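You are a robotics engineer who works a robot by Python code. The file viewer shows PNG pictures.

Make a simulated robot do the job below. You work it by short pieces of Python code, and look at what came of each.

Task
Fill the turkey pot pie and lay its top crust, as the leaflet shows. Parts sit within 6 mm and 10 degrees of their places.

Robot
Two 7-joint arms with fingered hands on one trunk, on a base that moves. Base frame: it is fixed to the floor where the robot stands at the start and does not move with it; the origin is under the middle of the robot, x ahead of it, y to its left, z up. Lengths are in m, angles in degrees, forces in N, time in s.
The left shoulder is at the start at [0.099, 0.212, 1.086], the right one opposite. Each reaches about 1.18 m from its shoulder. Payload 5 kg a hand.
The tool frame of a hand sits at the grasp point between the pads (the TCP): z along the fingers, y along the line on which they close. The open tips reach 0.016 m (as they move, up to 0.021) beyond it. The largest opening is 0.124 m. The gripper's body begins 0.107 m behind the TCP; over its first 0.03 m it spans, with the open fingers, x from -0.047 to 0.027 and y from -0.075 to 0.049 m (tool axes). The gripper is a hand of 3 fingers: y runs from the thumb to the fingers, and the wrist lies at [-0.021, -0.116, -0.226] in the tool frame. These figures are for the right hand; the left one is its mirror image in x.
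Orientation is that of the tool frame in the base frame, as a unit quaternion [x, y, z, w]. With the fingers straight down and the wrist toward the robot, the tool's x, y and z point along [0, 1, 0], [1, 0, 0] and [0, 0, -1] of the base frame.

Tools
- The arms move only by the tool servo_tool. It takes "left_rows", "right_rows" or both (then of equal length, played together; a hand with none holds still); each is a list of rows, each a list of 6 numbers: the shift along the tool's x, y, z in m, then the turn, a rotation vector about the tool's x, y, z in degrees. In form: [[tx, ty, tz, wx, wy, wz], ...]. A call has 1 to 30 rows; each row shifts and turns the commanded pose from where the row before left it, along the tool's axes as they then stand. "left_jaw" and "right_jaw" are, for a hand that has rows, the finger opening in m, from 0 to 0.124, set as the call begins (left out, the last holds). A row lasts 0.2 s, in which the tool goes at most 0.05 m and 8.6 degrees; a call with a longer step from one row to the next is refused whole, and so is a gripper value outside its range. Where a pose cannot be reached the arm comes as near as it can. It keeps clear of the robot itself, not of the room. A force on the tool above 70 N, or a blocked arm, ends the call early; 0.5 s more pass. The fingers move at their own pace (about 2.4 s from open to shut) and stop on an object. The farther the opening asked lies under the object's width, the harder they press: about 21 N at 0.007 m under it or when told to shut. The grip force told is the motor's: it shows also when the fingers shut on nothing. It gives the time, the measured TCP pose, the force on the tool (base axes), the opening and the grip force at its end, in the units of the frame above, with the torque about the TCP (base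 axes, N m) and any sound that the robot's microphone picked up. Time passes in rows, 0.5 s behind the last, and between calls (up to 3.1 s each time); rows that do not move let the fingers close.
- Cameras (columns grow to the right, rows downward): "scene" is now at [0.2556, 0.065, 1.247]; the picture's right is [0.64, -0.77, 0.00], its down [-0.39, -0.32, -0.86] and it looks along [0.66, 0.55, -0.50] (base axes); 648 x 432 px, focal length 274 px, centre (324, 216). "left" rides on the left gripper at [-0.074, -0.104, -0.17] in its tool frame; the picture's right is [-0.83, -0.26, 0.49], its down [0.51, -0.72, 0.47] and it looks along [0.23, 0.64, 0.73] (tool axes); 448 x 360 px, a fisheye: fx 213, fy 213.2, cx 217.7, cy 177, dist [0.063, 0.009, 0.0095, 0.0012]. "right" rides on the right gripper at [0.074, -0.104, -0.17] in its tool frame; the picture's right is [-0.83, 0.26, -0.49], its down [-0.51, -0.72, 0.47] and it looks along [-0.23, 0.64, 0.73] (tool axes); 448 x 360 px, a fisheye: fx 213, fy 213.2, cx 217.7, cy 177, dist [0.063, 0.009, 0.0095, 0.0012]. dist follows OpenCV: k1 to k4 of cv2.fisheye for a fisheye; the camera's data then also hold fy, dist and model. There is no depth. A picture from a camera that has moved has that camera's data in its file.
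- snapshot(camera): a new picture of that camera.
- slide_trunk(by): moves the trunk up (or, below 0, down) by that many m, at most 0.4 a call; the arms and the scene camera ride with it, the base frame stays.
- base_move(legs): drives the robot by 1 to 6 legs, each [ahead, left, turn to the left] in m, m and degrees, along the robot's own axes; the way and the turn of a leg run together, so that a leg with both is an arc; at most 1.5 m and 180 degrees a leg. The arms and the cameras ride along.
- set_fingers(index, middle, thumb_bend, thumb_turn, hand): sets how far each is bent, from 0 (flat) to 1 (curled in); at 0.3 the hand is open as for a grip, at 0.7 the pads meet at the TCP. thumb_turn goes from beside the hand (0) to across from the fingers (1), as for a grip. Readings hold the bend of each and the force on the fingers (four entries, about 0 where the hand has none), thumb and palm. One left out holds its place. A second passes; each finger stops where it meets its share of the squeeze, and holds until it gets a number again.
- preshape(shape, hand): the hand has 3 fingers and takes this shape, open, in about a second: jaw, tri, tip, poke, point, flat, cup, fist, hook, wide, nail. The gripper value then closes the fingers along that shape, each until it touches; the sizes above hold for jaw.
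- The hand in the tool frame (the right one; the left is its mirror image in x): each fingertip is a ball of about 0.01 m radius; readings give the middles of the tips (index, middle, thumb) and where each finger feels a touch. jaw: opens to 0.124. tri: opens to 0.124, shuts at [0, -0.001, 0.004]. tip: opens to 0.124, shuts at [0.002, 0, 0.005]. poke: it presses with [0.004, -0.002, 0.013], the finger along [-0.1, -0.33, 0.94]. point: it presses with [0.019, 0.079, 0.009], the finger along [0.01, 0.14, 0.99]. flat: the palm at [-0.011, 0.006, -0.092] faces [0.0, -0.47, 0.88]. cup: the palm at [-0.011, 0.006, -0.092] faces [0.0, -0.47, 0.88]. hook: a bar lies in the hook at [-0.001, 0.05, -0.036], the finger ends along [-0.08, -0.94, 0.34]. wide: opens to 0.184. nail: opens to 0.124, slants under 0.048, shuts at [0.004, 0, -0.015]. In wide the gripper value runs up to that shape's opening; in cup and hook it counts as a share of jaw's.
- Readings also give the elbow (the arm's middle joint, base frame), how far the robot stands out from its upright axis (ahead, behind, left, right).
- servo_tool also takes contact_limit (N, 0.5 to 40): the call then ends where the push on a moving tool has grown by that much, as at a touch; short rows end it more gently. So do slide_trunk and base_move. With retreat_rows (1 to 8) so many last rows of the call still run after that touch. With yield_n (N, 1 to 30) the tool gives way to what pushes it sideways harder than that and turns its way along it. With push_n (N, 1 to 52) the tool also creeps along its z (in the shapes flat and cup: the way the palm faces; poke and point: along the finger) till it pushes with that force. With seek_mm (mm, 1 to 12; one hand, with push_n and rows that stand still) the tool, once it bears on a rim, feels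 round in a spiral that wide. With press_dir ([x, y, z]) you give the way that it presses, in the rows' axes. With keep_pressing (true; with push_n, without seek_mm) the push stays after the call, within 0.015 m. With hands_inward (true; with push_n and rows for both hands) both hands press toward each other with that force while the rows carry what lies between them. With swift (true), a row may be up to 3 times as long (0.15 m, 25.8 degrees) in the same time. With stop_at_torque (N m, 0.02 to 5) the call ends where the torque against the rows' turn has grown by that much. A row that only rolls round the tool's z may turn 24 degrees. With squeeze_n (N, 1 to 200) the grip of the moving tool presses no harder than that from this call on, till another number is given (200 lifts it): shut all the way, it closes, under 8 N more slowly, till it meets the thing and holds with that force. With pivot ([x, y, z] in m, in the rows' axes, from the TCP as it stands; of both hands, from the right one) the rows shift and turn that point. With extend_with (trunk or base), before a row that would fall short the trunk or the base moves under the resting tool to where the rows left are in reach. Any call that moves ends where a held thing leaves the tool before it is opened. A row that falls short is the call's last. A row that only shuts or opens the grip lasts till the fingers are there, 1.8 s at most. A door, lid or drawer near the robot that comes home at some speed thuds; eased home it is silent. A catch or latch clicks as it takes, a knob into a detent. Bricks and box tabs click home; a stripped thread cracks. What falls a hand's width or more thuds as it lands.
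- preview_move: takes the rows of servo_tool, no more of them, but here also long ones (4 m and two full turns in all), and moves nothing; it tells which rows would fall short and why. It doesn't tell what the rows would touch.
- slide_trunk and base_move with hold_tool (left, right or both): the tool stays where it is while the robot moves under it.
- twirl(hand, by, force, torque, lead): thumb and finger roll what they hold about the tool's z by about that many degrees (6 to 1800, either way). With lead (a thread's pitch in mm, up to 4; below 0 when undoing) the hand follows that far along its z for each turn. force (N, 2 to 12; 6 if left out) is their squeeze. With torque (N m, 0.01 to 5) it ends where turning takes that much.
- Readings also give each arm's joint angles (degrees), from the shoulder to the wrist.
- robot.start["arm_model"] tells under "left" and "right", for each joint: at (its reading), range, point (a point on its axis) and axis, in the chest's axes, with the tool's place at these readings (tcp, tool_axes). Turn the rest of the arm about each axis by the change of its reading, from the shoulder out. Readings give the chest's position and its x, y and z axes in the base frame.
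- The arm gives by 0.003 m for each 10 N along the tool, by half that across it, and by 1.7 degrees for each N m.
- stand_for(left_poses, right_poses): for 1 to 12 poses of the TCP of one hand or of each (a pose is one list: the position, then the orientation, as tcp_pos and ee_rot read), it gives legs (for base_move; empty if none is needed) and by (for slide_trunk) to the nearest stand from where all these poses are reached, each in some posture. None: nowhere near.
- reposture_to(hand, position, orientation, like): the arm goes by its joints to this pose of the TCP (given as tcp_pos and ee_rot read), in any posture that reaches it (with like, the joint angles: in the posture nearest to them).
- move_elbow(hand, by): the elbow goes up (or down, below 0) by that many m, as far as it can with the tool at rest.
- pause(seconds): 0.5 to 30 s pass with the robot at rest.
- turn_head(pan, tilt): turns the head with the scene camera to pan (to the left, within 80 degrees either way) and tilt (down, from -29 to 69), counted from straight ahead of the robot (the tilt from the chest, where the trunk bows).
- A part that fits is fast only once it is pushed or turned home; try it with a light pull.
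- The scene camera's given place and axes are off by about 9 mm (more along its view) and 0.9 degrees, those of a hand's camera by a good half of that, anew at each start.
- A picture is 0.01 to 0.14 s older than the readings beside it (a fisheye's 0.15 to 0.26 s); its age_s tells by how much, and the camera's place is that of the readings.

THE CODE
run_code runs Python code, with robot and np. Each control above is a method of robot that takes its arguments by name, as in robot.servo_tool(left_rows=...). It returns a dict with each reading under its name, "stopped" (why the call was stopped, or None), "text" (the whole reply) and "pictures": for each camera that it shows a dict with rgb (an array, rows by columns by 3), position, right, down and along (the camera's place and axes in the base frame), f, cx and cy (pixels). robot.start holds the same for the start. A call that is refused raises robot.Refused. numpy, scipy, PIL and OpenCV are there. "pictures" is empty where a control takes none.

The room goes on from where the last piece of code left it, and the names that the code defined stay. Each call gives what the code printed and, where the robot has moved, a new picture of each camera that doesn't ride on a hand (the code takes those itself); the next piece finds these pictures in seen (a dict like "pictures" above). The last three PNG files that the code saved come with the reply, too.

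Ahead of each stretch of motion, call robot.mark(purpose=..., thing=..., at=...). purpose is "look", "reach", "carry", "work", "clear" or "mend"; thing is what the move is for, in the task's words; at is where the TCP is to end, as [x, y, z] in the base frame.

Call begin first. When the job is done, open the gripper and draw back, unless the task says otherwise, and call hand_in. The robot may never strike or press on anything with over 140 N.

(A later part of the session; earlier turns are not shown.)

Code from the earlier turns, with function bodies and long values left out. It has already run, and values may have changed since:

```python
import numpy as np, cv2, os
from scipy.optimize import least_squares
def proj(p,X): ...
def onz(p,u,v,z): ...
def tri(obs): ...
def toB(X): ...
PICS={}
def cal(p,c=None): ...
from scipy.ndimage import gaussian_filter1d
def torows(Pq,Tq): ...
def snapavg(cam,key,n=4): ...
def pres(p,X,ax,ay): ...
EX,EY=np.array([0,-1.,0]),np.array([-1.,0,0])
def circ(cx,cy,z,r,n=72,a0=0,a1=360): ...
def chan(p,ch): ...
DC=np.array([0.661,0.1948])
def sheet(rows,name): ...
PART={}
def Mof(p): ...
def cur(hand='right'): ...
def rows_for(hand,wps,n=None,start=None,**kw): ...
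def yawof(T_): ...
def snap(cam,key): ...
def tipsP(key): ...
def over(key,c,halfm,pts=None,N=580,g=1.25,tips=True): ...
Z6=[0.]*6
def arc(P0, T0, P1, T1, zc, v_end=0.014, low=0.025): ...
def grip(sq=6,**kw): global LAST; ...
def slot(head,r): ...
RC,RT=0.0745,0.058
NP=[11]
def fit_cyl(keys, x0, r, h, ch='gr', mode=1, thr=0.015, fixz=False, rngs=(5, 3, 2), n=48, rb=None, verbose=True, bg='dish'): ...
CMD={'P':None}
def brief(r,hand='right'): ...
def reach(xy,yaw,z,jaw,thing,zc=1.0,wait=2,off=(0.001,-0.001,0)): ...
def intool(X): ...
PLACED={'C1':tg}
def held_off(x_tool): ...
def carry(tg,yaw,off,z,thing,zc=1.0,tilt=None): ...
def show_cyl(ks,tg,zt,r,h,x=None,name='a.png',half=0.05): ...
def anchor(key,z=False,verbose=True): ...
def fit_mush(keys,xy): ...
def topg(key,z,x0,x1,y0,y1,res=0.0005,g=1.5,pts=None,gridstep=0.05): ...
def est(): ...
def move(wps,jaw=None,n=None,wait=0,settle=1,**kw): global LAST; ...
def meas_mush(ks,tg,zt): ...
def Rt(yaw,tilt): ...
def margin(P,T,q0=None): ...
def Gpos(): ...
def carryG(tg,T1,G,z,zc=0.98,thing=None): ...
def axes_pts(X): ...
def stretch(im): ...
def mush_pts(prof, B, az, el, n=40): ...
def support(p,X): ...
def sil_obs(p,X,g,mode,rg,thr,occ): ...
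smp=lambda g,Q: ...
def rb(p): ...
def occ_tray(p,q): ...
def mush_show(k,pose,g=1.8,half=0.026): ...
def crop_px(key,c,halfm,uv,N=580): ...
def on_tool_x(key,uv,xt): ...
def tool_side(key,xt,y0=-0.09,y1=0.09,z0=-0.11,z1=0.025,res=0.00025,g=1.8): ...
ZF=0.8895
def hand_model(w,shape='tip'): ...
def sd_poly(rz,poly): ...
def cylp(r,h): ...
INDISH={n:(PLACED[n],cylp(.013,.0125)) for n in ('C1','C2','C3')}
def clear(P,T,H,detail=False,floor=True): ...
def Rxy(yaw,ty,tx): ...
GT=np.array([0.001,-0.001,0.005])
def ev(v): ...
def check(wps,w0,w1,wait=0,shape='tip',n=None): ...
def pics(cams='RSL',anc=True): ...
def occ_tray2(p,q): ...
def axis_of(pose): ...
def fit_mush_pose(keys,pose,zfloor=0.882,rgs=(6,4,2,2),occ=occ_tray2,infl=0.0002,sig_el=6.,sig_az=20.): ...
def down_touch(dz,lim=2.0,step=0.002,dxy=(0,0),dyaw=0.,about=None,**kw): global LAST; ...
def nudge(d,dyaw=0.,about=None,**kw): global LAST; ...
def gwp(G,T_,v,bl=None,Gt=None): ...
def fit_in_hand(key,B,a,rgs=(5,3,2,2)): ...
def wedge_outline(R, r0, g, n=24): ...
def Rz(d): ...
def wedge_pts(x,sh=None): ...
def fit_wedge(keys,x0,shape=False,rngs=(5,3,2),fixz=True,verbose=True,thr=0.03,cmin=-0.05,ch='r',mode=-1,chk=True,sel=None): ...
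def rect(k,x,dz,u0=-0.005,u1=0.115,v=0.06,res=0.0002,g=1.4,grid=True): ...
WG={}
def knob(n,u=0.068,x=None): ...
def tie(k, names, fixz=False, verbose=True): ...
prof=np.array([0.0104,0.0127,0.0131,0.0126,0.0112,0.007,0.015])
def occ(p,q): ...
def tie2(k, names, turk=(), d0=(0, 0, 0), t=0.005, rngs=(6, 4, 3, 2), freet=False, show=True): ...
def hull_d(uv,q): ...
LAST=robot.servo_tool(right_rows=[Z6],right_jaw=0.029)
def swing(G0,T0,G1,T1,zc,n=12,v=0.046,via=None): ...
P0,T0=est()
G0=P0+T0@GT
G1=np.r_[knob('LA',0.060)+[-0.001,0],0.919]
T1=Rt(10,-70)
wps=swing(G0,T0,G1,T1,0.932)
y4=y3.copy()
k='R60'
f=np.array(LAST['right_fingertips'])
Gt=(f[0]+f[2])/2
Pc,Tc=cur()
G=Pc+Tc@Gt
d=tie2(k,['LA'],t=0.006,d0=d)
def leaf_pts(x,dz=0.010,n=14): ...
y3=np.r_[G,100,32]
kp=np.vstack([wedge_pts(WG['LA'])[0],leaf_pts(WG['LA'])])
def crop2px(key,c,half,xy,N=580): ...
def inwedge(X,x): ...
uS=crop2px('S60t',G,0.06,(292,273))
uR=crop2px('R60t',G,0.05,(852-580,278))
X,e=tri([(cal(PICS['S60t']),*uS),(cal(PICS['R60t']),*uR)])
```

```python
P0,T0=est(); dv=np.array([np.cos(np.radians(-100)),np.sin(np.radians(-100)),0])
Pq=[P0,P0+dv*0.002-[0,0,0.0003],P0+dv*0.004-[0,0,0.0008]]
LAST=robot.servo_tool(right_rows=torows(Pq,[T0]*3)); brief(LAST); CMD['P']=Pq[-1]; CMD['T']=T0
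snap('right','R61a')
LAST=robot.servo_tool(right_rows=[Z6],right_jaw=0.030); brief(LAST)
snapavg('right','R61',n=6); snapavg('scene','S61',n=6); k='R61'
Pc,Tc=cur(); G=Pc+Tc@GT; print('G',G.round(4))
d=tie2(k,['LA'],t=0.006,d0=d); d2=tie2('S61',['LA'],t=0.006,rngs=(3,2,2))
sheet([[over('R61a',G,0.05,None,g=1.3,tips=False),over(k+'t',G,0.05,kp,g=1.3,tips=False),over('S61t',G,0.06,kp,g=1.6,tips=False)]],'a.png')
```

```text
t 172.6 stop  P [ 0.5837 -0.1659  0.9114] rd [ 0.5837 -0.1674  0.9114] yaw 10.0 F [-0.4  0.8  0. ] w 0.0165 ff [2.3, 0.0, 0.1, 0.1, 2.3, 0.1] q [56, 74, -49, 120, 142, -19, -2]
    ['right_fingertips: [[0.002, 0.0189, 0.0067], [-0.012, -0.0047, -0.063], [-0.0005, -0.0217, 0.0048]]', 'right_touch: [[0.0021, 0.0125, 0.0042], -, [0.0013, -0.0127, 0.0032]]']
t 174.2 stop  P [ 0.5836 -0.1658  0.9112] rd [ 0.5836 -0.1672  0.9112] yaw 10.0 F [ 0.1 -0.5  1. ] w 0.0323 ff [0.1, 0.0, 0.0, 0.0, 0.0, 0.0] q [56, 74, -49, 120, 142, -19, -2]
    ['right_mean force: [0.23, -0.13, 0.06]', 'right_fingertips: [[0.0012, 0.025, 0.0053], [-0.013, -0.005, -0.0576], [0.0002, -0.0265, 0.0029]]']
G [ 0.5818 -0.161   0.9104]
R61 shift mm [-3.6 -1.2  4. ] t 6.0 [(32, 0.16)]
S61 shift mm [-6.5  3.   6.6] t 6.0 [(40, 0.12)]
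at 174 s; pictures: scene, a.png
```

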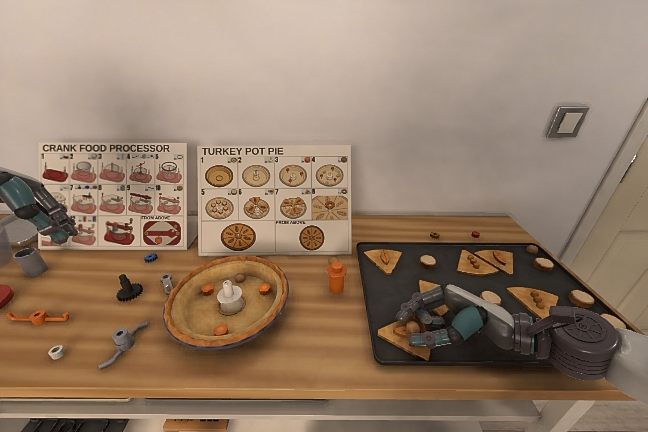

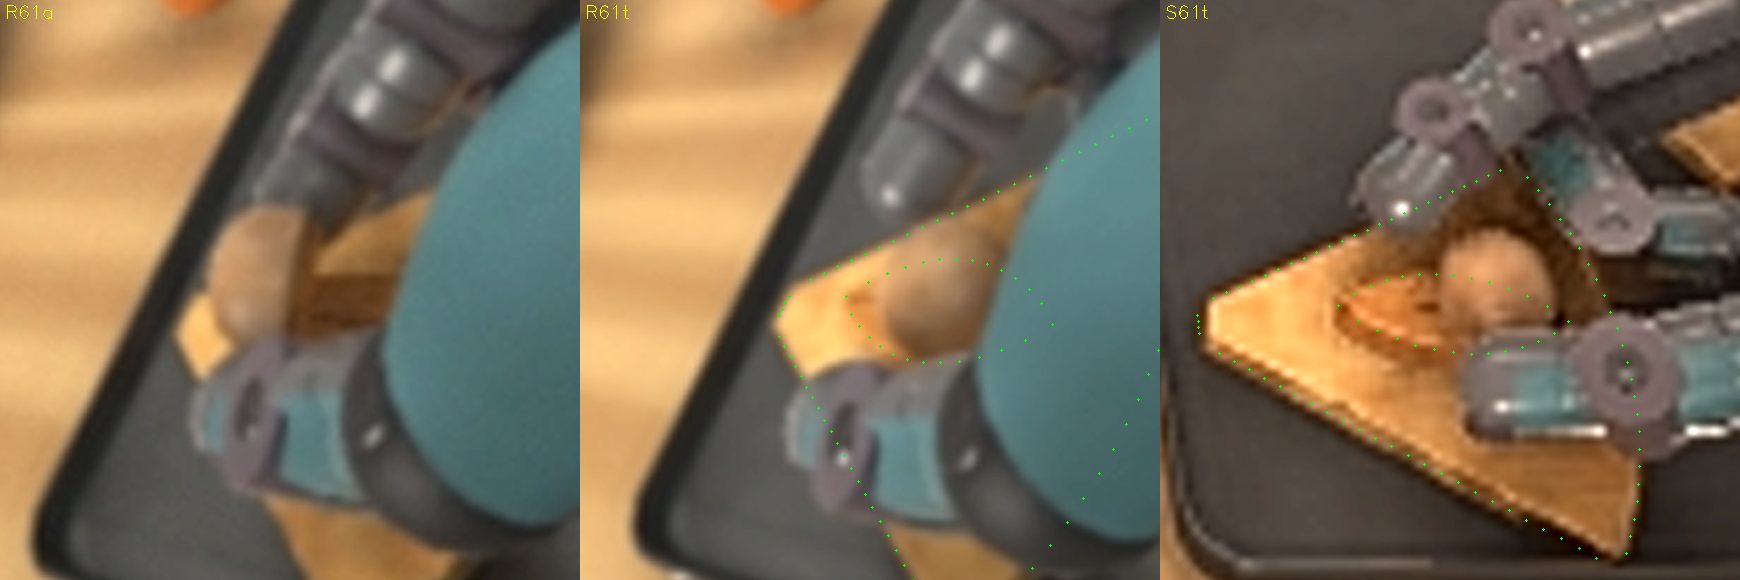

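```python
uS=crop2px('S61t',G,0.06,(337,286)); Xs=onz(cal(PICS['S61t']),*uS,0.897+0.0075); print('scene',Xs.round(4),inwedge(Xs,WG['LA']).round(4))
uR=crop2px('R61t',G,0.05,(950-580,288)); Xr=onz(cal(PICS['R61t']),*uR,0.897+0.0075); print('hand',Xr.round(4),inwedge(Xr,WG['LA']).round(4))
for head,yaws,tys in [(120,(20,25,30,35),(0,-10,-20)),(240,(-35,-30,-25,-20),(0,10,20))]:
    for ty in tys:
        for yaw in yaws:
            P_,T_,_=gwp(np.r_[slot(head,RC),ZF+0.0125],Rt(yaw,ty),0); c=clear(P_,T_,hand_model(0.027),True,floor=False); print(head,yaw,ty,{k_:float(v) for k_,v in c.items() if v<15})
for yaw in (10,20): print(margin(*gwp(np.r_[Xs[:2],0.904],Rt(yaw,-12),0)[:2]))
```

```text
scene [ 0.5872 -0.1742  0.9045] [0.0771 0.0022 0.0175]
hand [ 0.5858 -0.1732  0.9045] [0.0763 0.0007 0.0175]
120 20 0 {'wall': -1.0}
120 25 0 {'wall': 1.7}
120 30 0 {'wall': 4.5}
120 35 0 {'wall': 2.4}
120 20 -10 {'wall': 1.4}
120 25 -10 {'wall': 4.2}
120 30 -10 {'wall': 6.1}
120 35 -10 {'wall': 3.6}
120 20 -20 {'wall': 2.1}
120 25 -20 {'wall': 4.1}
120 30 -20 {'wall': 5.1}
120 35 -20 {'wall': 3.2}
240 -35 0 {'wall': 2.4}
240 -30 0 {'wall': 2.8}
240 -25 0 {'wall': 0.0}
240 -20 0 {'wall': -2.6}
240 -35 10 {'wall': 3.6}
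240 -30 10 {'wall': 4.8}
240 -25 10 {'wall': 2.7}
240 -20 10 {'wall': 0.0}
240 -35 20 {'wall': 3.2}
240 -30 20 {'wall': 4.6}
240 -25 20 {'wall': 2.7}
240 -20 20 {'wall': 0.7}
(9, [88, 68, -66, 135, 52, -64, 63])
(11, [88, 69, -65, 133, 60, -59, 50])
at 174 s; pictures: none, as the robot has not moved
```

```python
P0,T0=est(); G0=P0+T0@GT; XK=np.array([0.5848,-0.1745,0.9045]); G1=XK+[0,0,0.008]; T1=Rt(6,-10)
wps=[gwp(G0+(G1-G0)*[f_,f_,0]+[0,0,0.007*min(1,f_*3)],Rt(10-4*f_,-70+60*f_),0.03,0.0001) for f_ in np.arange(1,8)/8]+[gwp(G1,T1,0.02)]
robot.mark(purpose='reach',thing='mushroom',at=toB(XK-T1@GT).tolist())
move(wps)
snapavg('right','R62',n=6); snapavg('scene','S62',n=6); k='R62'
Pc,Tc=cur(); G=Pc+Tc@GT; print('G',G.round(4))
d=tie2(k,['LA'],t=0.006,d0=(-.002,0,.002)); d2=tie2('S62',['LA'],t=0.006,rngs=(3,2,2))
yk=np.r_[0.5865,-0.1737,0.897,0,90]
sheet([[mush_show(k+'t',yk,half=0.03,g=1.3),over(k+'t',G,0.07,kp,g=1.3,tips=False),mush_show('S62t',yk,half=0.05,g=1.6)]],'a.png')
```

```text
rows 12 t 176.8 stop  P [ 0.586  -0.1751  0.9172] rd [ 0.5852 -0.1779  0.9171] yaw 6.0 F [ 0.1 -0.3 -0.3] w 0.0317 ff [0.0, 0.1, 0.0, 0.0, 0.1, 0.0] q [91, 67, -68, 137, 50, -70, 69]
    ['right_fingertips: [[0.0012, 0.025, 0.0053], [-0.013, -0.005, -0.0576], [0.0002, -0.0265, 0.0029]]']
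    err mm [ 0.   1.2 -0. ] deg [-0.08  0.02 -0.03]
G [ 0.5848 -0.1733  0.9125]
R62 shift mm [-3.7 -1.1  0.1] t 6.0 [(55, 0.3)]
S62 shift mm [-5.9  2.8  5.7] t 6.0 [(48, 0.15)]
at 177 s; pictures: scene, a.png
```

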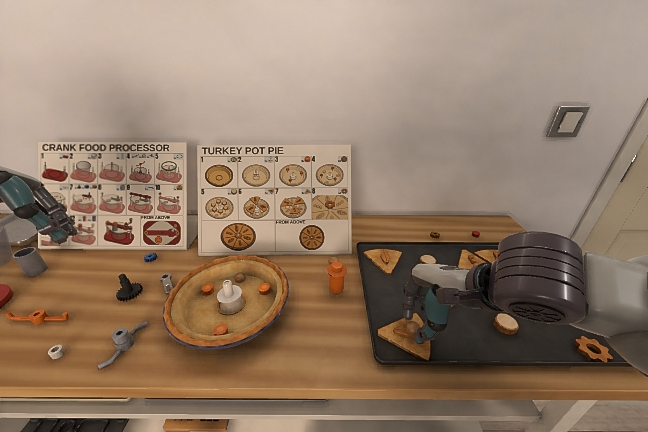

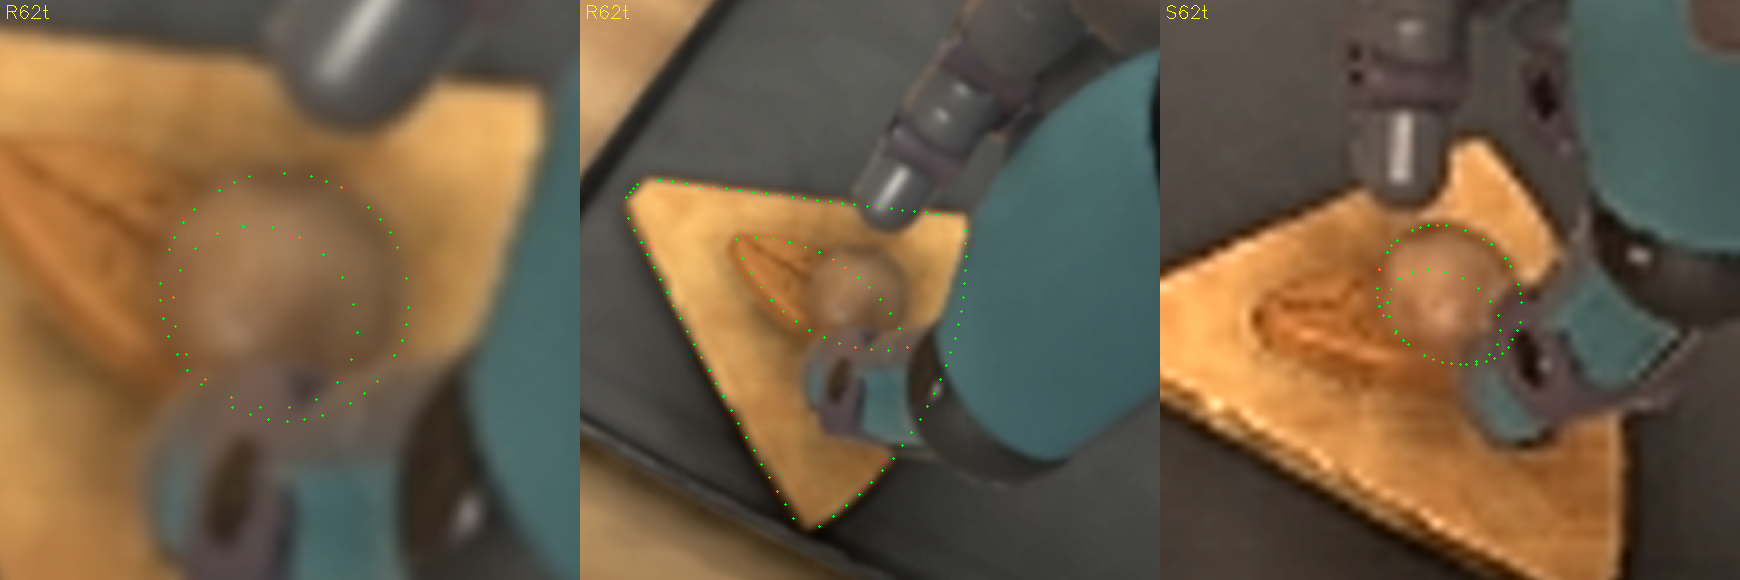

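```python
down_touch(0.0097,lim=1.5,step=0.0025,dxy=(-0.0026,-0.0004))
grip(2.5)
snapavg('right','R63',n=6); snapavg('scene','S63',n=6); k='R63'
f=np.array(LAST['right_fingertips']); Gt=(f[0]+f[2])/2; Pc,Tc=cur(); G=Pc+Tc@Gt; print('Gt',Gt,'G',G.round(4))
d=tie2(k,['LA'],t=0.006,d0=(-.002,0,.002))
y3=np.r_[G-[0,0,0.0045],0,90]
sheet([[mush_show(k,y3,half=0.03,g=1.5),over('S63',G,0.05,None,g=1.6,tips=False)]],'a.png')
```

```text
t 178.1 stop  P [ 0.5824 -0.176   0.9092] rd [ 0.5823 -0.1763  0.9081] yaw 6.1 F [ 0.4  0.2 -0.7] w 0.0317 ff [0.0, 0.0, 0.0, 0.0, 0.0, 0.1] q [90, 67, -68, 137, 48, -69, 69]
    ['right_fingertips: [[0.0012, 0.025, 0.0053], [-0.013, -0.005, -0.0576], [0.0002, -0.0265, 0.0029]]']
t 179.3 stop  P [ 0.5824 -0.1761  0.9094] rd [ 0.5824 -0.1764  0.9083] yaw 6.1 F [ 0.1 -0.   1.7] w 0.0221 ff [1.9, 0.0, 0.0, 0.0, 2.0, 0.0] q [90, 67, -68, 137, 48, -69, 69]
    ['right_mean force: [0.18, -0.11, 0.25]', 'right_fingertips: [[0.0026, 0.0202, 0.0053], [-0.0125, -0.0043, -0.0611], [0.0, -0.0224, 0.0039]]', 'right_touch: [[0.0011, 0.0129, 0.0051], -, [0.0005, -0.012, 0.0038]]']
Gt [ 0.0013 -0.0011  0.0046] G [ 0.5811 -0.1741  0.9051]
R63 shift mm [-2.7 -1.1  2.1] t 6.0 [(52, 0.27)]
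at 179 s; pictures: scene, a.png
```

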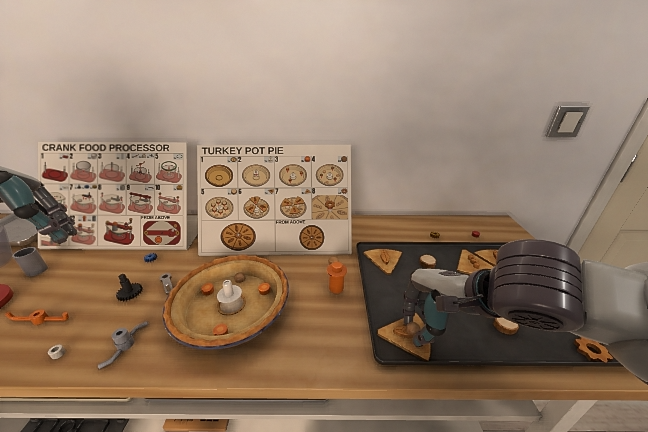

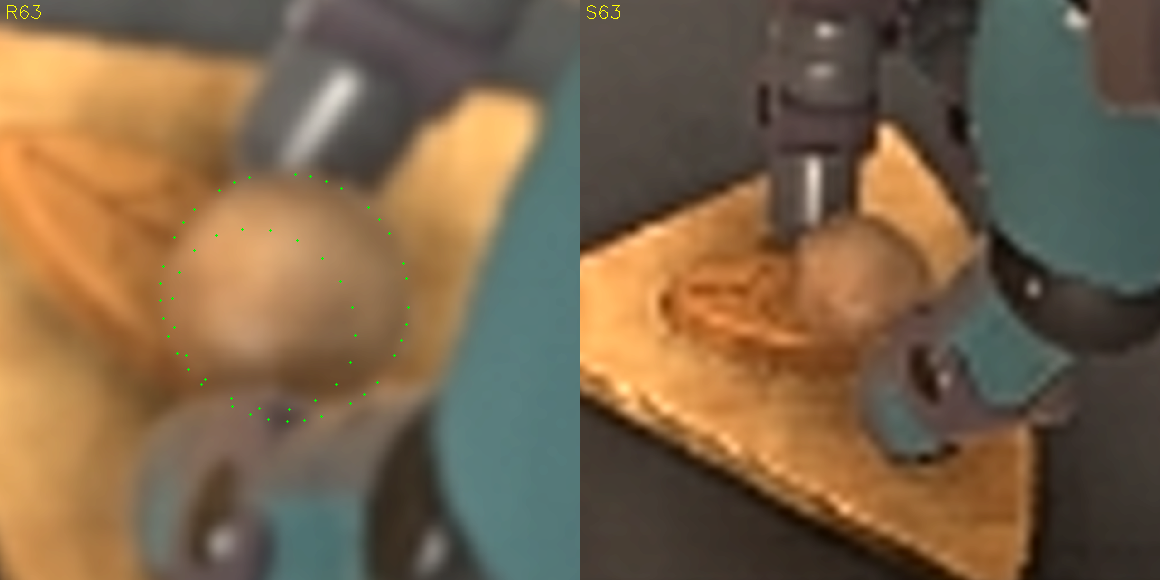

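```python
P0,T0=est(); G0=P0+T0@GT; tg=slot(120,RC); T1=Rt(30,-10)
wps=[gwp(G0+[0,0,0.012],T0,0.012,0.0001),gwp(np.r_[G0[:2]+[0,0.02],0.94],T0,0.03,0.02),gwp([0.59,0.03,0.966],Rt(18,-10),0.046,0.05),gwp([0.598,0.19,0.966],Rt(28,-10),0.046,0.04),gwp(np.r_[tg,0.962],T1,0.03,0.015),gwp(np.r_[tg,0.93],T1,0.022,0.0001),gwp(np.r_[tg,0.911],T1,0.010)]
check(wps,0.02,0.02)
robot.mark(purpose='carry',thing='mushroom',at=toB(np.r_[tg,0.903]-T1@GT).tolist())
move(wps)
ks=pics('RSL'); Pc,Tc=cur(); f=np.array(LAST['right_fingertips']); Gt=(f[0]+f[2])/2; G=Pc+Tc@Gt
Ga=G+(PICS[ks[0]]['position']-PICS[ks[0]]['pos0']); print('G anchored',Ga.round(4),'target',tg.round(4))
y3=np.r_[Ga-[0,0,0.005],0,90]
sheet([[mush_show(k_,y3,half=0.04,g=1.5) for k_ in ks]],'a.png')
```

```text
rows 17 {'wall': 9.6, 'funnel': 23.3, 'floor': 4.8, 'C1': 85.8, 'C2': 30.7, 'C3': 31.5, 'M1': 84.6}
rows 18 t 183.1 stop  P [0.6267 0.2601 0.9137] rd [0.6257 0.2583 0.9141] yaw 29.9 F [ 1.2 -0.  -0.8] w 0.0235 ff [2.2, 0.1, 0.0, 0.0, 2.3, 0.0] q [100, 13, -78, 108, 45, -76, 64]
    ['right_fingertips: [[0.0026, 0.0202, 0.0053], [-0.0128, -0.0038, -0.0631], [0.0, -0.0224, 0.0039]]', 'right_touch: [[0.0008, 0.0129, 0.0049], -, [-0.0002, -0.0134, 0.0022]]']
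    err mm [ 1.2  1.9 -2.1] deg [ 0.05  0.05 -0.12]
R51 anchor mm [-1.  -0.8  4.1] (43, 26)
L51 [-1.4  2.7] G anchored [0.6237 0.2605 0.9134] target [0.6238 0.2593]
at 183 s; pictures: scene, a.png
```

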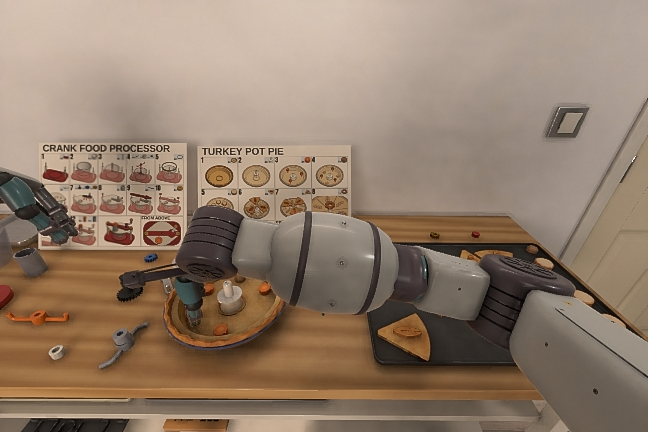

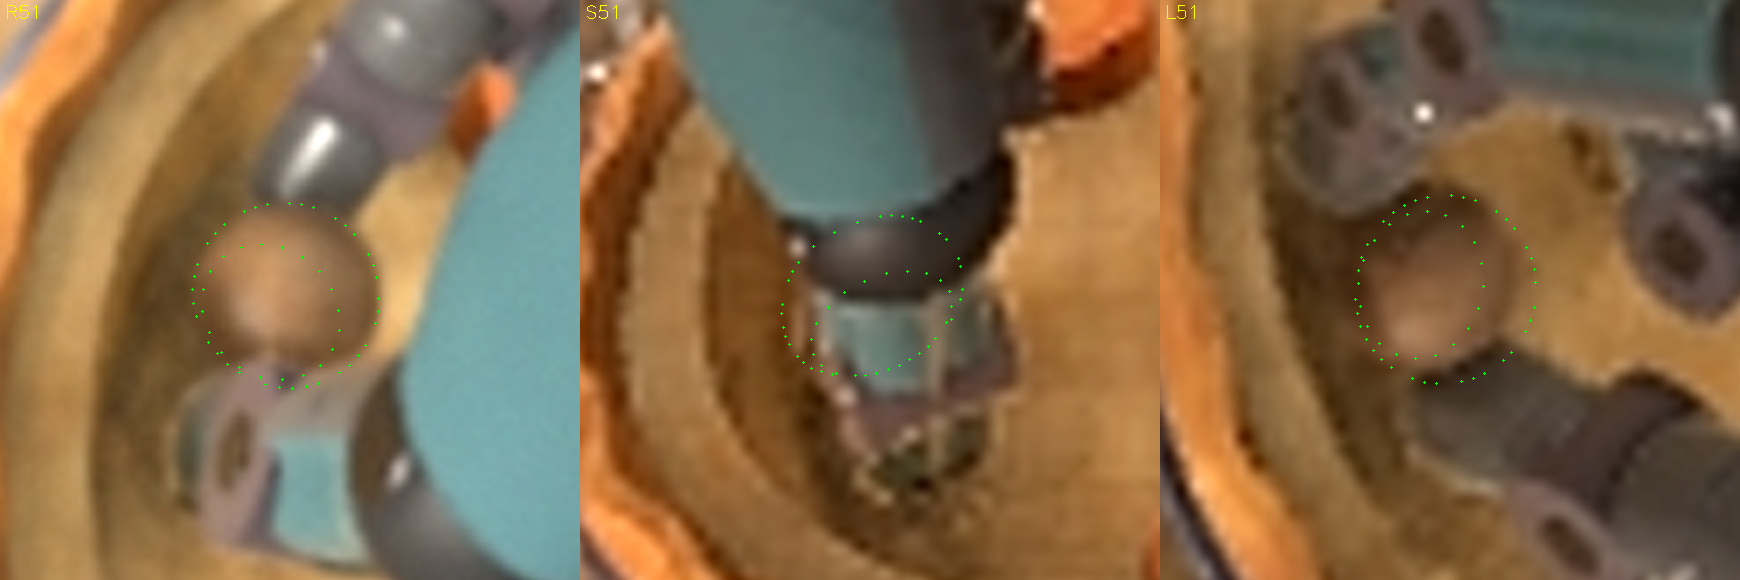

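```python
NP[0]=70
down_touch(0.012,lim=1.5,step=0.002,dxy=(-0.0005,-0.002))
ks=pics('RL'); Pc,Tc=cur(); f=np.array(LAST['right_fingertips']); Gt=(f[0]+f[2])/2; G=Pc+Tc@Gt
Ga=G+(PICS[ks[0]]['position']-PICS[ks[0]]['pos0']); print('G',G.round(4),'G anchored',Ga.round(4),'target',tg.round(4))
y3=np.r_[tg,0.888+0.0075,0,90]
sheet([[mush_show(k_,y3,half=0.04,g=1.5) for k_ in ks]+[over(ks[0],np.r_[DC,0.9],0.14,np.vstack([circ(*DC,0.9185,0.111,90),circ(*DC,0.9185,0.099,90),circ(*PLACED['C3'],0.9,0.0128,24),circ(*PLACED['C2'],0.9,0.0128,24)]),tips=False)]],'a.png')
```

```text
t 184.6 stop stopped in row 5 (right hand): the force on the tool changed P [0.6255 0.2575 0.9083] rd [0.6246 0.2562 0.9069] yaw 29.9 F [-0.3  1.   0.2] w 0.0235 ff [2.2, 0.1, 0.0, 0.1, 2.5, 0.1] q [99, 13, -78, 108, 45, -76, 64]
    ['right_fingertips: [[0.0026, 0.0202, 0.0053], [-0.0128, -0.0038, -0.0631], [0.0, -0.0224, 0.0039]]', 'right_touch: [[0.0004, 0.0123, 0.005], -, [-0.0007, -0.0137, 0.0052]]']
R71 anchor mm [-0.8 -1.4 -1.3] (43, 26)
L71 [-1.2  2.7] G [0.6235 0.2588 0.904 ] G anchored [0.6226 0.2574 0.9027] target [0.6238 0.2593]
at 185 s; pictures: scene, a.png
```

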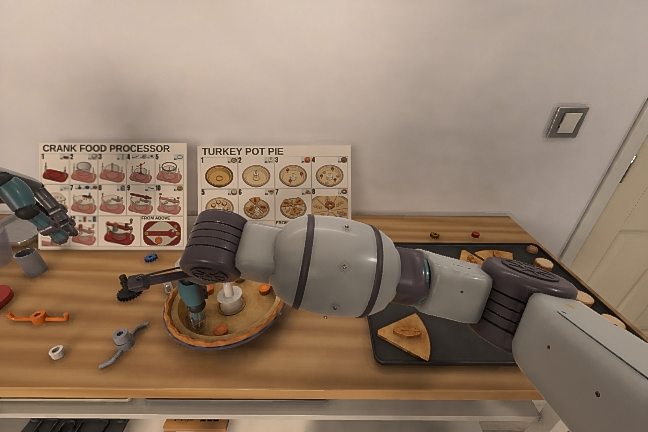

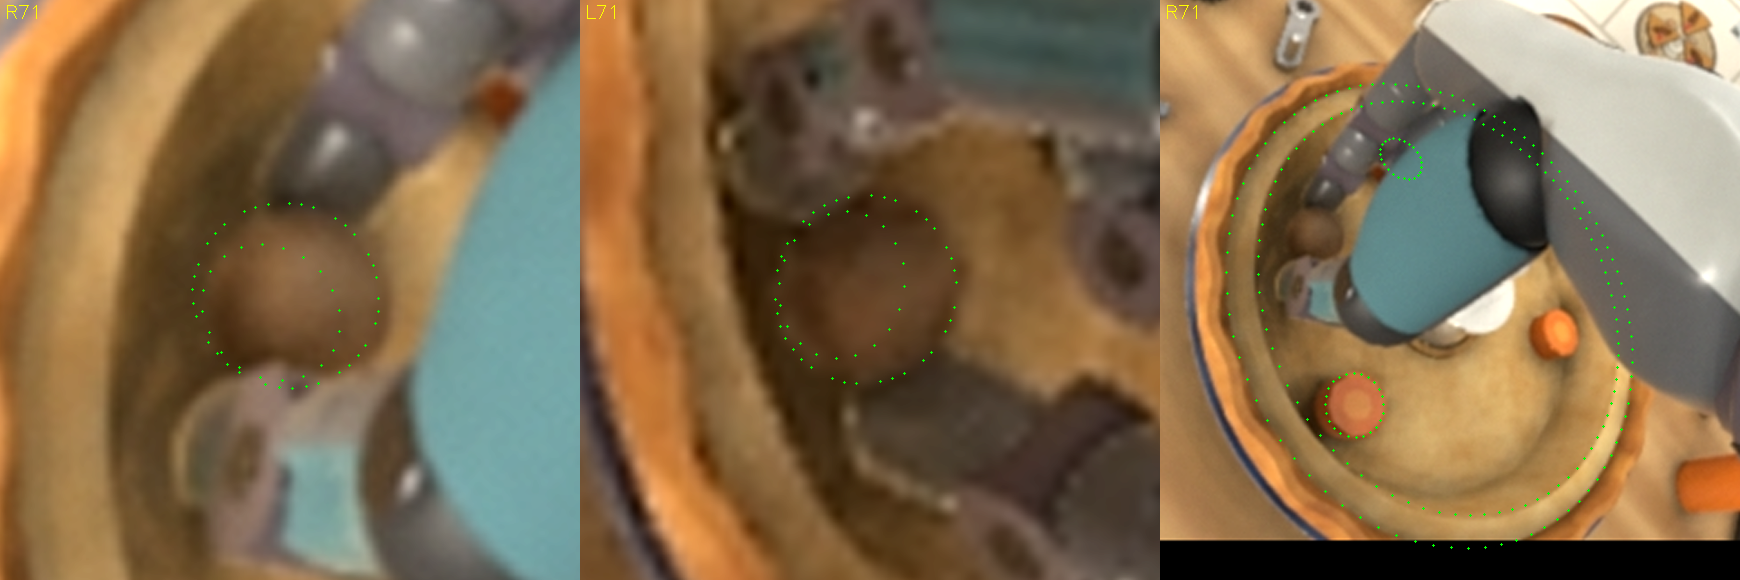

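```python
robot.mark(purpose='clear',thing='mushroom',at=toB(cur()[0]).tolist())
LAST=robot.servo_tool(right_rows=[Z6],right_jaw=0.027); brief(LAST)
ks=pics('RL'); y3=np.r_[tg,0.888,0,90]
sheet([[mush_show(k_,y3,half=0.04,g=1.7) for k_ in ks]],'a.png')
```

```text
t 185.3 stop  P [0.6255 0.2575 0.9082] rd [0.6247 0.2562 0.9069] yaw 29.9 F [-0.  -0.5  0.6] w 0.0249 ff [0.2, 0.0, 0.0, 0.0, 0.7, 0.1] q [99, 13, -78, 108, 45, -76, 64]
    ['right_mean force: [-0.01, 0.23, 0.42]', 'right_fingertips: [[0.0026, 0.0219, 0.0051], [-0.0128, -0.0038, -0.0631], [0.0003, -0.0231, 0.004]]', 'right_touch: [-, -, [-0.0065, -0.0217, 0.0117]]']
R72 anchor mm [-0.8 -1.4 -1.2] (43, 26)
L72 [-1.3  2.4]
at 185 s; pictures: scene, a.png
```

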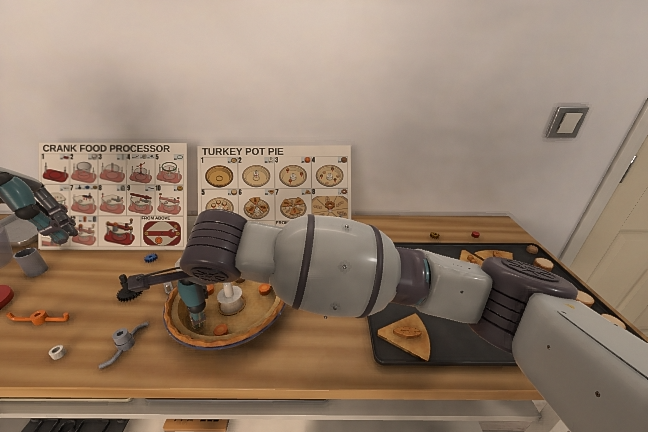

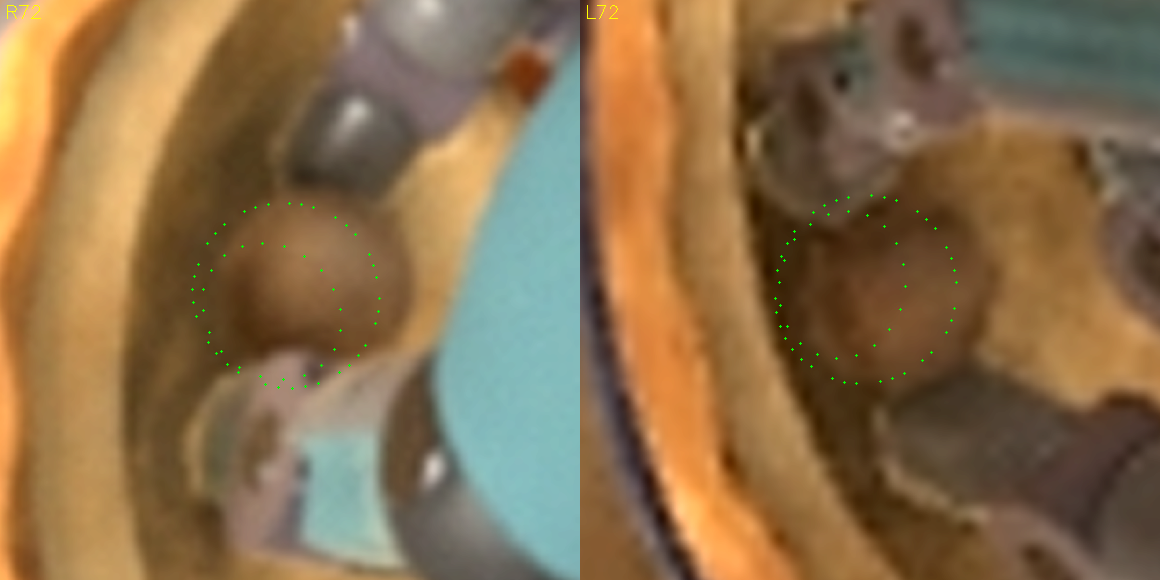

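```python
ks=pics('RL'); y3=np.r_[tg,0.888,0,90]
sheet([[mush_show(k_,y3,half=0.04,g=1.7) for k_ in ks]],'a.png')
```

```text
R73 anchor mm [-0.8 -1.4 -1.2] (43, 26)
L73 [-1.3  2.4]
at 185 s; pictures: a.png
```

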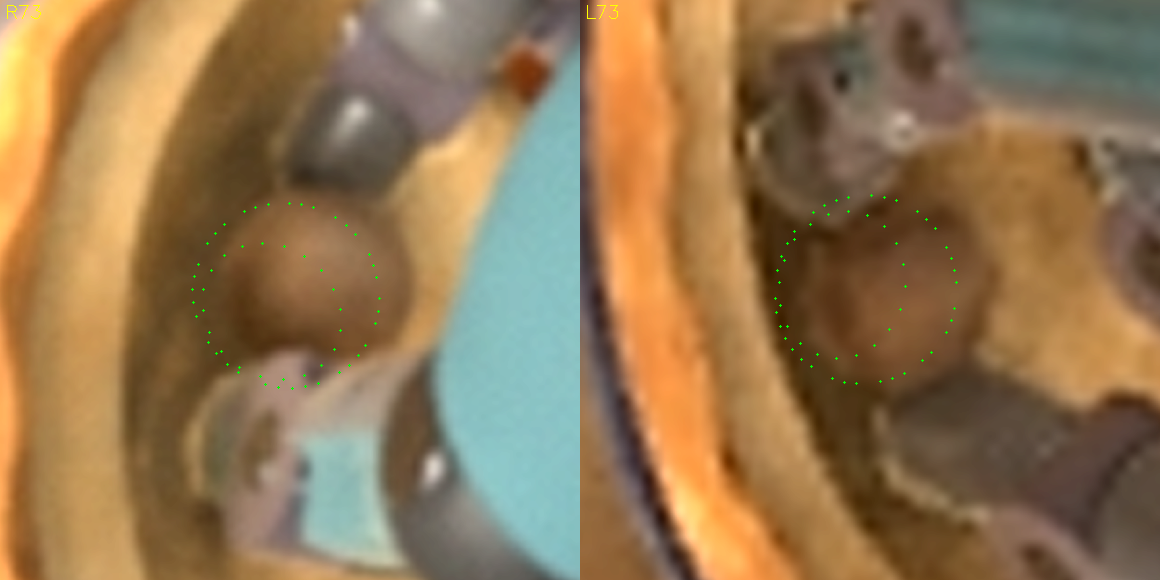

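```python
PLACED['M3']=tg.copy(); INDISH['M3']=(tg.copy(),INDISH['M1'][1])
c=np.array([0.852,-0.59,0.889])
def box_pts(z,x1=0.877,y0=-0.612): return np.vstack([np.c_[np.full(20,x1),np.linspace(y0,y0+0.1,20),np.full(20,z)],np.c_[np.linspace(x1-0.15,x1,30),np.full(30,y0),np.full(30,z)]])
sheet([[over(k_,c,0.07,box_pts(0.882),tips=False,g=2.2) for k_ in ['S57','R21','R24']],[over(k_,c_,0.07,box_pts(0.882),tips=False,g=2.2) for k_,c_ in [('R21',[0.727,-0.59,0.885]),('R26',[0.86,-0.33,0.885]),('R0',c)]]],'a.png')
```

```text
at 185 s; pictures: a.png
```

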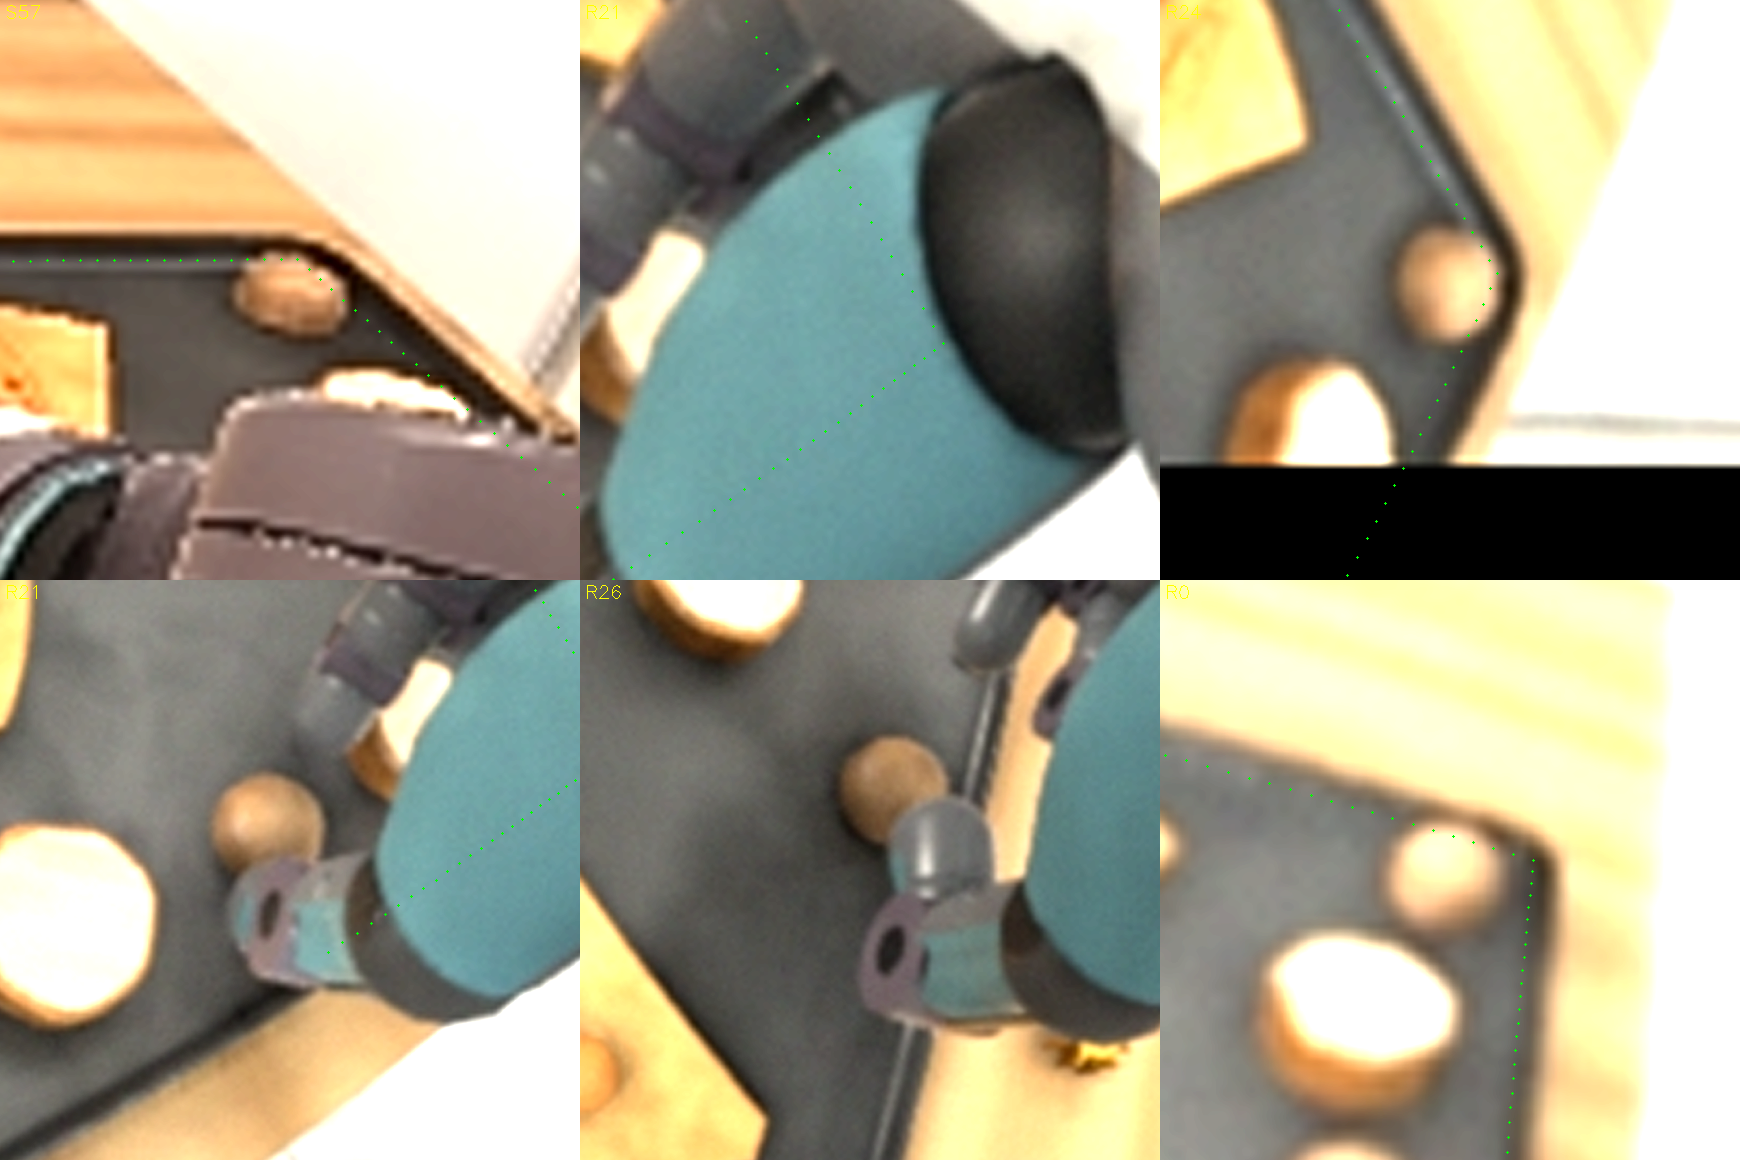

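```python
def prof_img(k,axis,fixed,rng,z,res=0.0001):
    p=cal(PICS[k]); t=np.arange(*rng,res); acc=0
    for o in np.linspace(-0.008,0.008,9):
        X=np.c_[t,0*t+fixed+o,0*t+z] if axis==0 else np.c_[0*t+fixed+o,t,0*t+z]
        acc=acc+smp(chan(p,'r'),proj(p,X))/9
    return t,acc
for axis,fixed,rng,keys in [(0,-0.40,(0.86,0.96),['R26t','R14','R24t','S56t','R0','R56t']),(0,-0.54,(0.86,0.92),['R24t','S56t','R0','S2']),(1,0.66,(-0.65,-0.59),['R21','R0','S2','S56t']),(1,0.83,(-0.65,-0.59),['R24t','R0','S2'])]:
    out=[]
    for k_ in keys:
        t,a=prof_img(k_,axis,fixed,rng,0.882); g_=gaussian_filter1d(a,4,order=1)*(1 if axis==0 else -1); i=g_.argmax(); cpos=cal(PICS[k_])['position']
        sl=(t[i]-cpos[axis])/(cpos[2]-0.882); out.append((t[i],sl)); print('  ',k_,round(t[i],4),'slope',round(sl,2))
    o=np.array(out); print(axis,fixed,'fit edge,height',np.linalg.lstsq(np.c_[np.ones(len(o)),o[:,1]],o[:,0],rcond=None)[0].round(4))
```

```text
R26t 0.887 slope 0.54
   R14 0.8875 slope 1.35
   R24t 0.8903 slope 1.13
   S56t 0.9199 slope 1.46
   R0 0.8943 slope 1.54
   R56t 0.8689 slope 1.02
0 -0.4 fit edge,height [0.8658 0.0217]
   R24t 0.8885 slope 1.13
   S56t 0.8713 slope 1.35
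   R0 0.8919 slope 1.54
   S2 0.8887 slope 1.37
0 -0.54 fit edge,height [0.8767 0.0062]
   R21 -0.6166 slope -0.16
   R0 -0.6162 slope -0.26
   S2 -0.6254 slope -1.33
   S56t -0.6229 slope -1.36
1 0.66 fit edge,height [-0.615   0.0068]
   R24t -0.6295 slope -1.26
   R0 -0.6193 slope -0.27
   S2 -0.6282 slope -1.34
1 0.83 fit edge,height [-0.6169  0.0091]
at 185 s; pictures: none, as the robot has not moved
```

```python
P0,T0=est(); G0=P0+T0@GT; XM2=np.array([0.852,-0.590,0.896]); T1=Rt(42,22); G1=XM2+[0,0,0.018]
wps=[gwp(G0+[0,0,0.014],T0,0.012,0.0001),gwp(np.r_[G0[:2],0.975],T0,0.04,0.02),gwp([0.62,0.10,0.985],Rt(31,-5),0.048,0.05),gwp([0.70,-0.15,0.98],Rt(35,5),0.048,0.08),gwp([G1[0],G1[1],0.955],T1,0.048,0.03),gwp(G1+[0,0,0.012],T1,0.03,0.0001),gwp(G1,T1,0.010)]
check(wps,0.027,0.027)
rows,Pq,Tq=rows_for('right',wps,start=est())
def pusher_clear(Pq,Tq,H):
    o=[]
    for P_,T_ in zip(Pq,Tq):
        X=H[:,:3]@T_.T+P_; dr=np.maximum(np.hypot(X[:,0]-0.74,X[:,1]+0.03)-0.022,0); dz=np.maximum(X[:,2]-0.962,0); o.append((np.hypot(dr,dz)-H[:,3]).min())
    return round(min(o)*1000,1)
print('pusher',pusher_clear(Pq,Tq,hand_model(0.027)))
robot.mark(purpose='reach',thing='mushroom',at=toB(XM2-T1@GT).tolist())
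move(wps,wait=1)
ks=pics('RSL',anc=False); Pc,Tc=cur(); G=Pc+Tc@GT; print('G',G.round(4))
y3=np.r_[slot(120,RC),0.888,0,90]; ym=np.r_[XM2[:2],0.883,0,90]
sheet([[mush_show(ks[0],ym,half=0.05,g=1.7),mush_show(ks[1],y3,half=0.04,g=1.5),mush_show(ks[2],y3,half=0.04,g=1.7)]],'a.png')
```

```text
rows 26 {'wall': 7.5, 'funnel': 16.0, 'floor': 3.5, 'C1': 81.4, 'C2': 22.8, 'C3': 26.5, 'M1': 79.4, 'M3': 3.5}
pusher 27.2
rows 28 t 191.1 stop  P [ 0.8557 -0.5874  0.9164] rd [ 0.8543 -0.5886  0.9157] yaw 42.0 F [ 0.1 -0.4 -0.2] w 0.027 ff [0.0, 0.1, 0.1, 0.0, 0.0, 0.0] q [98, 67, -66, 77, 88, -49, -44]
    ['right_fingertips: [[0.0016, 0.0239, 0.0053], [-0.0124, -0.0054, -0.0571], [0.0002, -0.0239, 0.0034]]']
    err mm [ 3.6  1.2 -2.6] deg [-0.11  0.12 -0.01]
S74 [-0.4  0.2] L74 [-1.2  2.1] G [ 0.8555 -0.5888  0.9114]
at 191 s; pictures: scene, a.png
```

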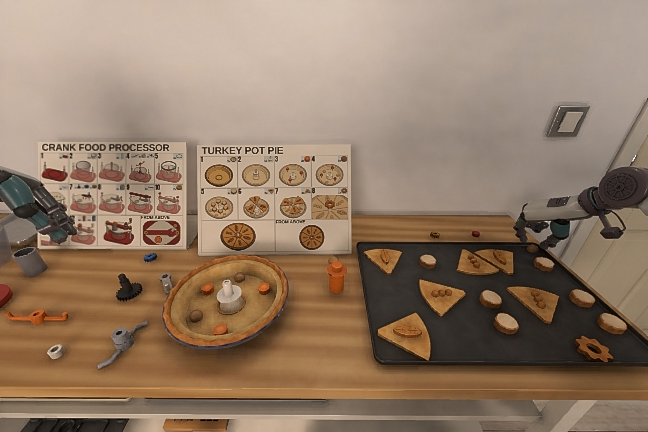

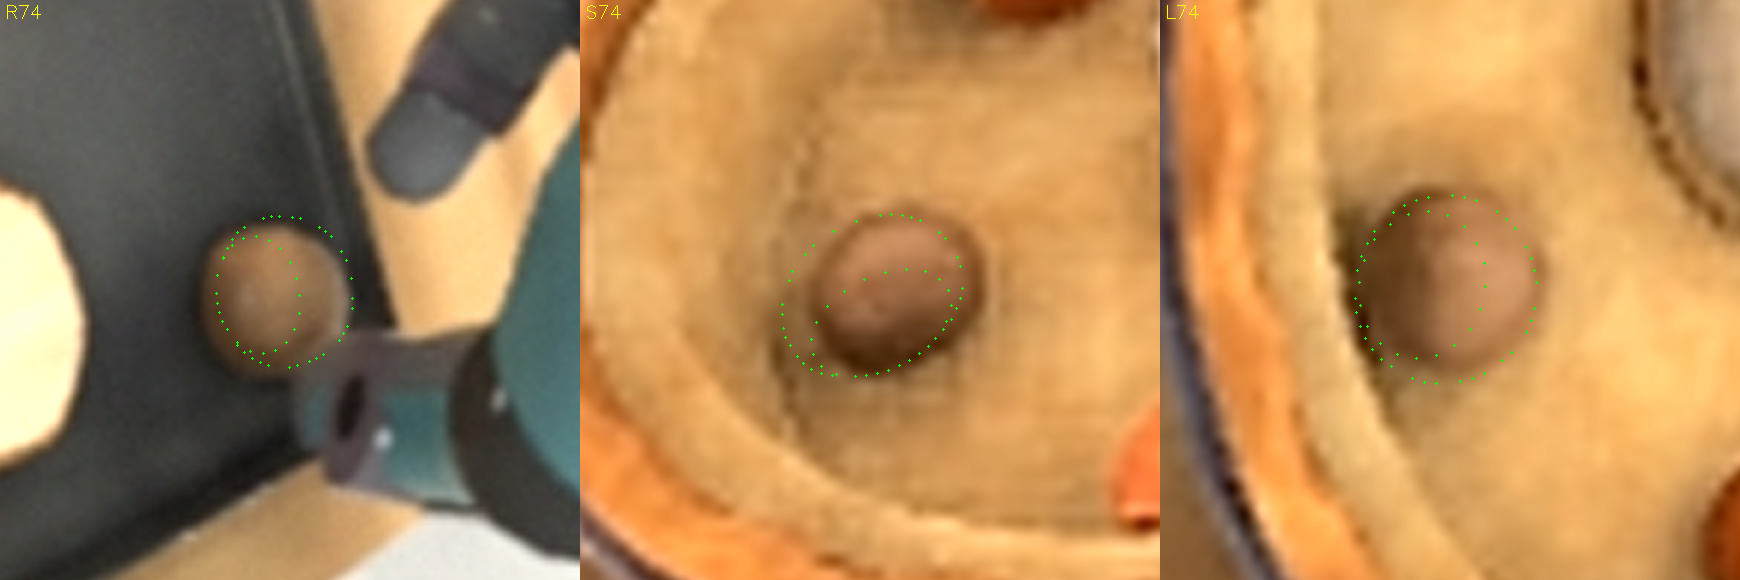

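```python
snapavg('right','R75',n=6); snapavg('scene','S75',n=6); snapavg('left','L75',n=6)
PICS['L75']['position']=PICS['L75']['position']+[0.0012,0.0025,0]; anchor('L75'); anchor('S75')
def fit_up(keys,xy,z,ch='r',mode=-1,occ=None,rgs=(4,3,2),thr=0.012,freez=False):
    y=np.r_[xy,z]
    for rg in rgs:
        D=[]
        for k in keys:
            p=cal(PICS[k]); s,ok=sil_obs(p,mush_pts(prof,y,0,90),chan(p,ch),mode,rg if k[0]!='S' else max(rg//2,1.5),thr,occ or (lambda p,q:np.ones(len(q),bool))); D.append((p,s,ok))
        def f(v,split=False):
            X=mush_pts(prof,v,0,90); o=[(support(p,X)[0]-s)[ok] for p,s,ok in D]
            return o if split else np.concatenate(o+[[(v[2]-z)/(0.004 if freez else 0.00005)]])
        y=least_squares(f,y,loss='soft_l1',f_scale=0.5,x_scale=.001,diff_step=1e-4).x
    print(y.round(4),[(len(e),round(float(np.abs(e).mean()),2)) for e in f(y,True) if len(e)]); return y
m3=fit_up(['S75','L75'],(0.625,0.2565),0.888,mode=1); print('M3 err',((m3[:2]-slot(120,RC))*1000).round(1))
m1=fit_up(['S75','L75'],slot(0,RC),0.888,mode=1); print('M1 err',((m1[:2]-slot(0,RC))*1000).round(1))
d=tie2('R75',['LB'],t=0.006); Pc,Tc=cur(); G=Pc+Tc@GT
m2=fit_up(['R75'],(0.850,-0.589),0.882+d[2],occ=occ); print('delta',((m2-G)*1000).round(1))
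m2b=fit_up(['R75'],(0.850,-0.589),0.8835,occ=occ); print('delta',((m2b-G)*1000).round(1))
sheet([[mush_show('R75',np.r_[m2,0,90],half=0.04,g=1.7),over('R75t',np.r_[0.82,-0.52,0.89],0.11,np.vstack([wedge_pts(WG['LB'])[0],leaf_pts(WG['LB']),circ(*PART['T4'],24)]),tips=False),mush_show('S75',np.r_[m3,0,90],half=0.04,g=1.5)]],'a.png')
```

```text
L75 anchor mm [-1.2  2.1 -0. ] (101, 0)
S75 anchor mm [-0.4  0.3  0. ] (94, 0)
[0.6255 0.2563 0.888 ] [(36, 0.28), (29, 0.55)]
M3 err [ 1.8 -3. ]
[0.7371 0.1966 0.888 ] [(36, 0.33), (30, 0.68)]
M1 err [1.6 1.8]
R75 shift mm [ 2.4 -2.6 -1.8] t 6.0 [(75, 0.21)]
[ 0.8511 -0.5912  0.8802] [(36, 0.42)]
delta [ -4.5  -2.5 -31.2]
[ 0.848  -0.5906  0.8835] [(36, 0.37)]
delta [ -7.6  -1.8 -27.9]
at 191 s; pictures: a.png
```

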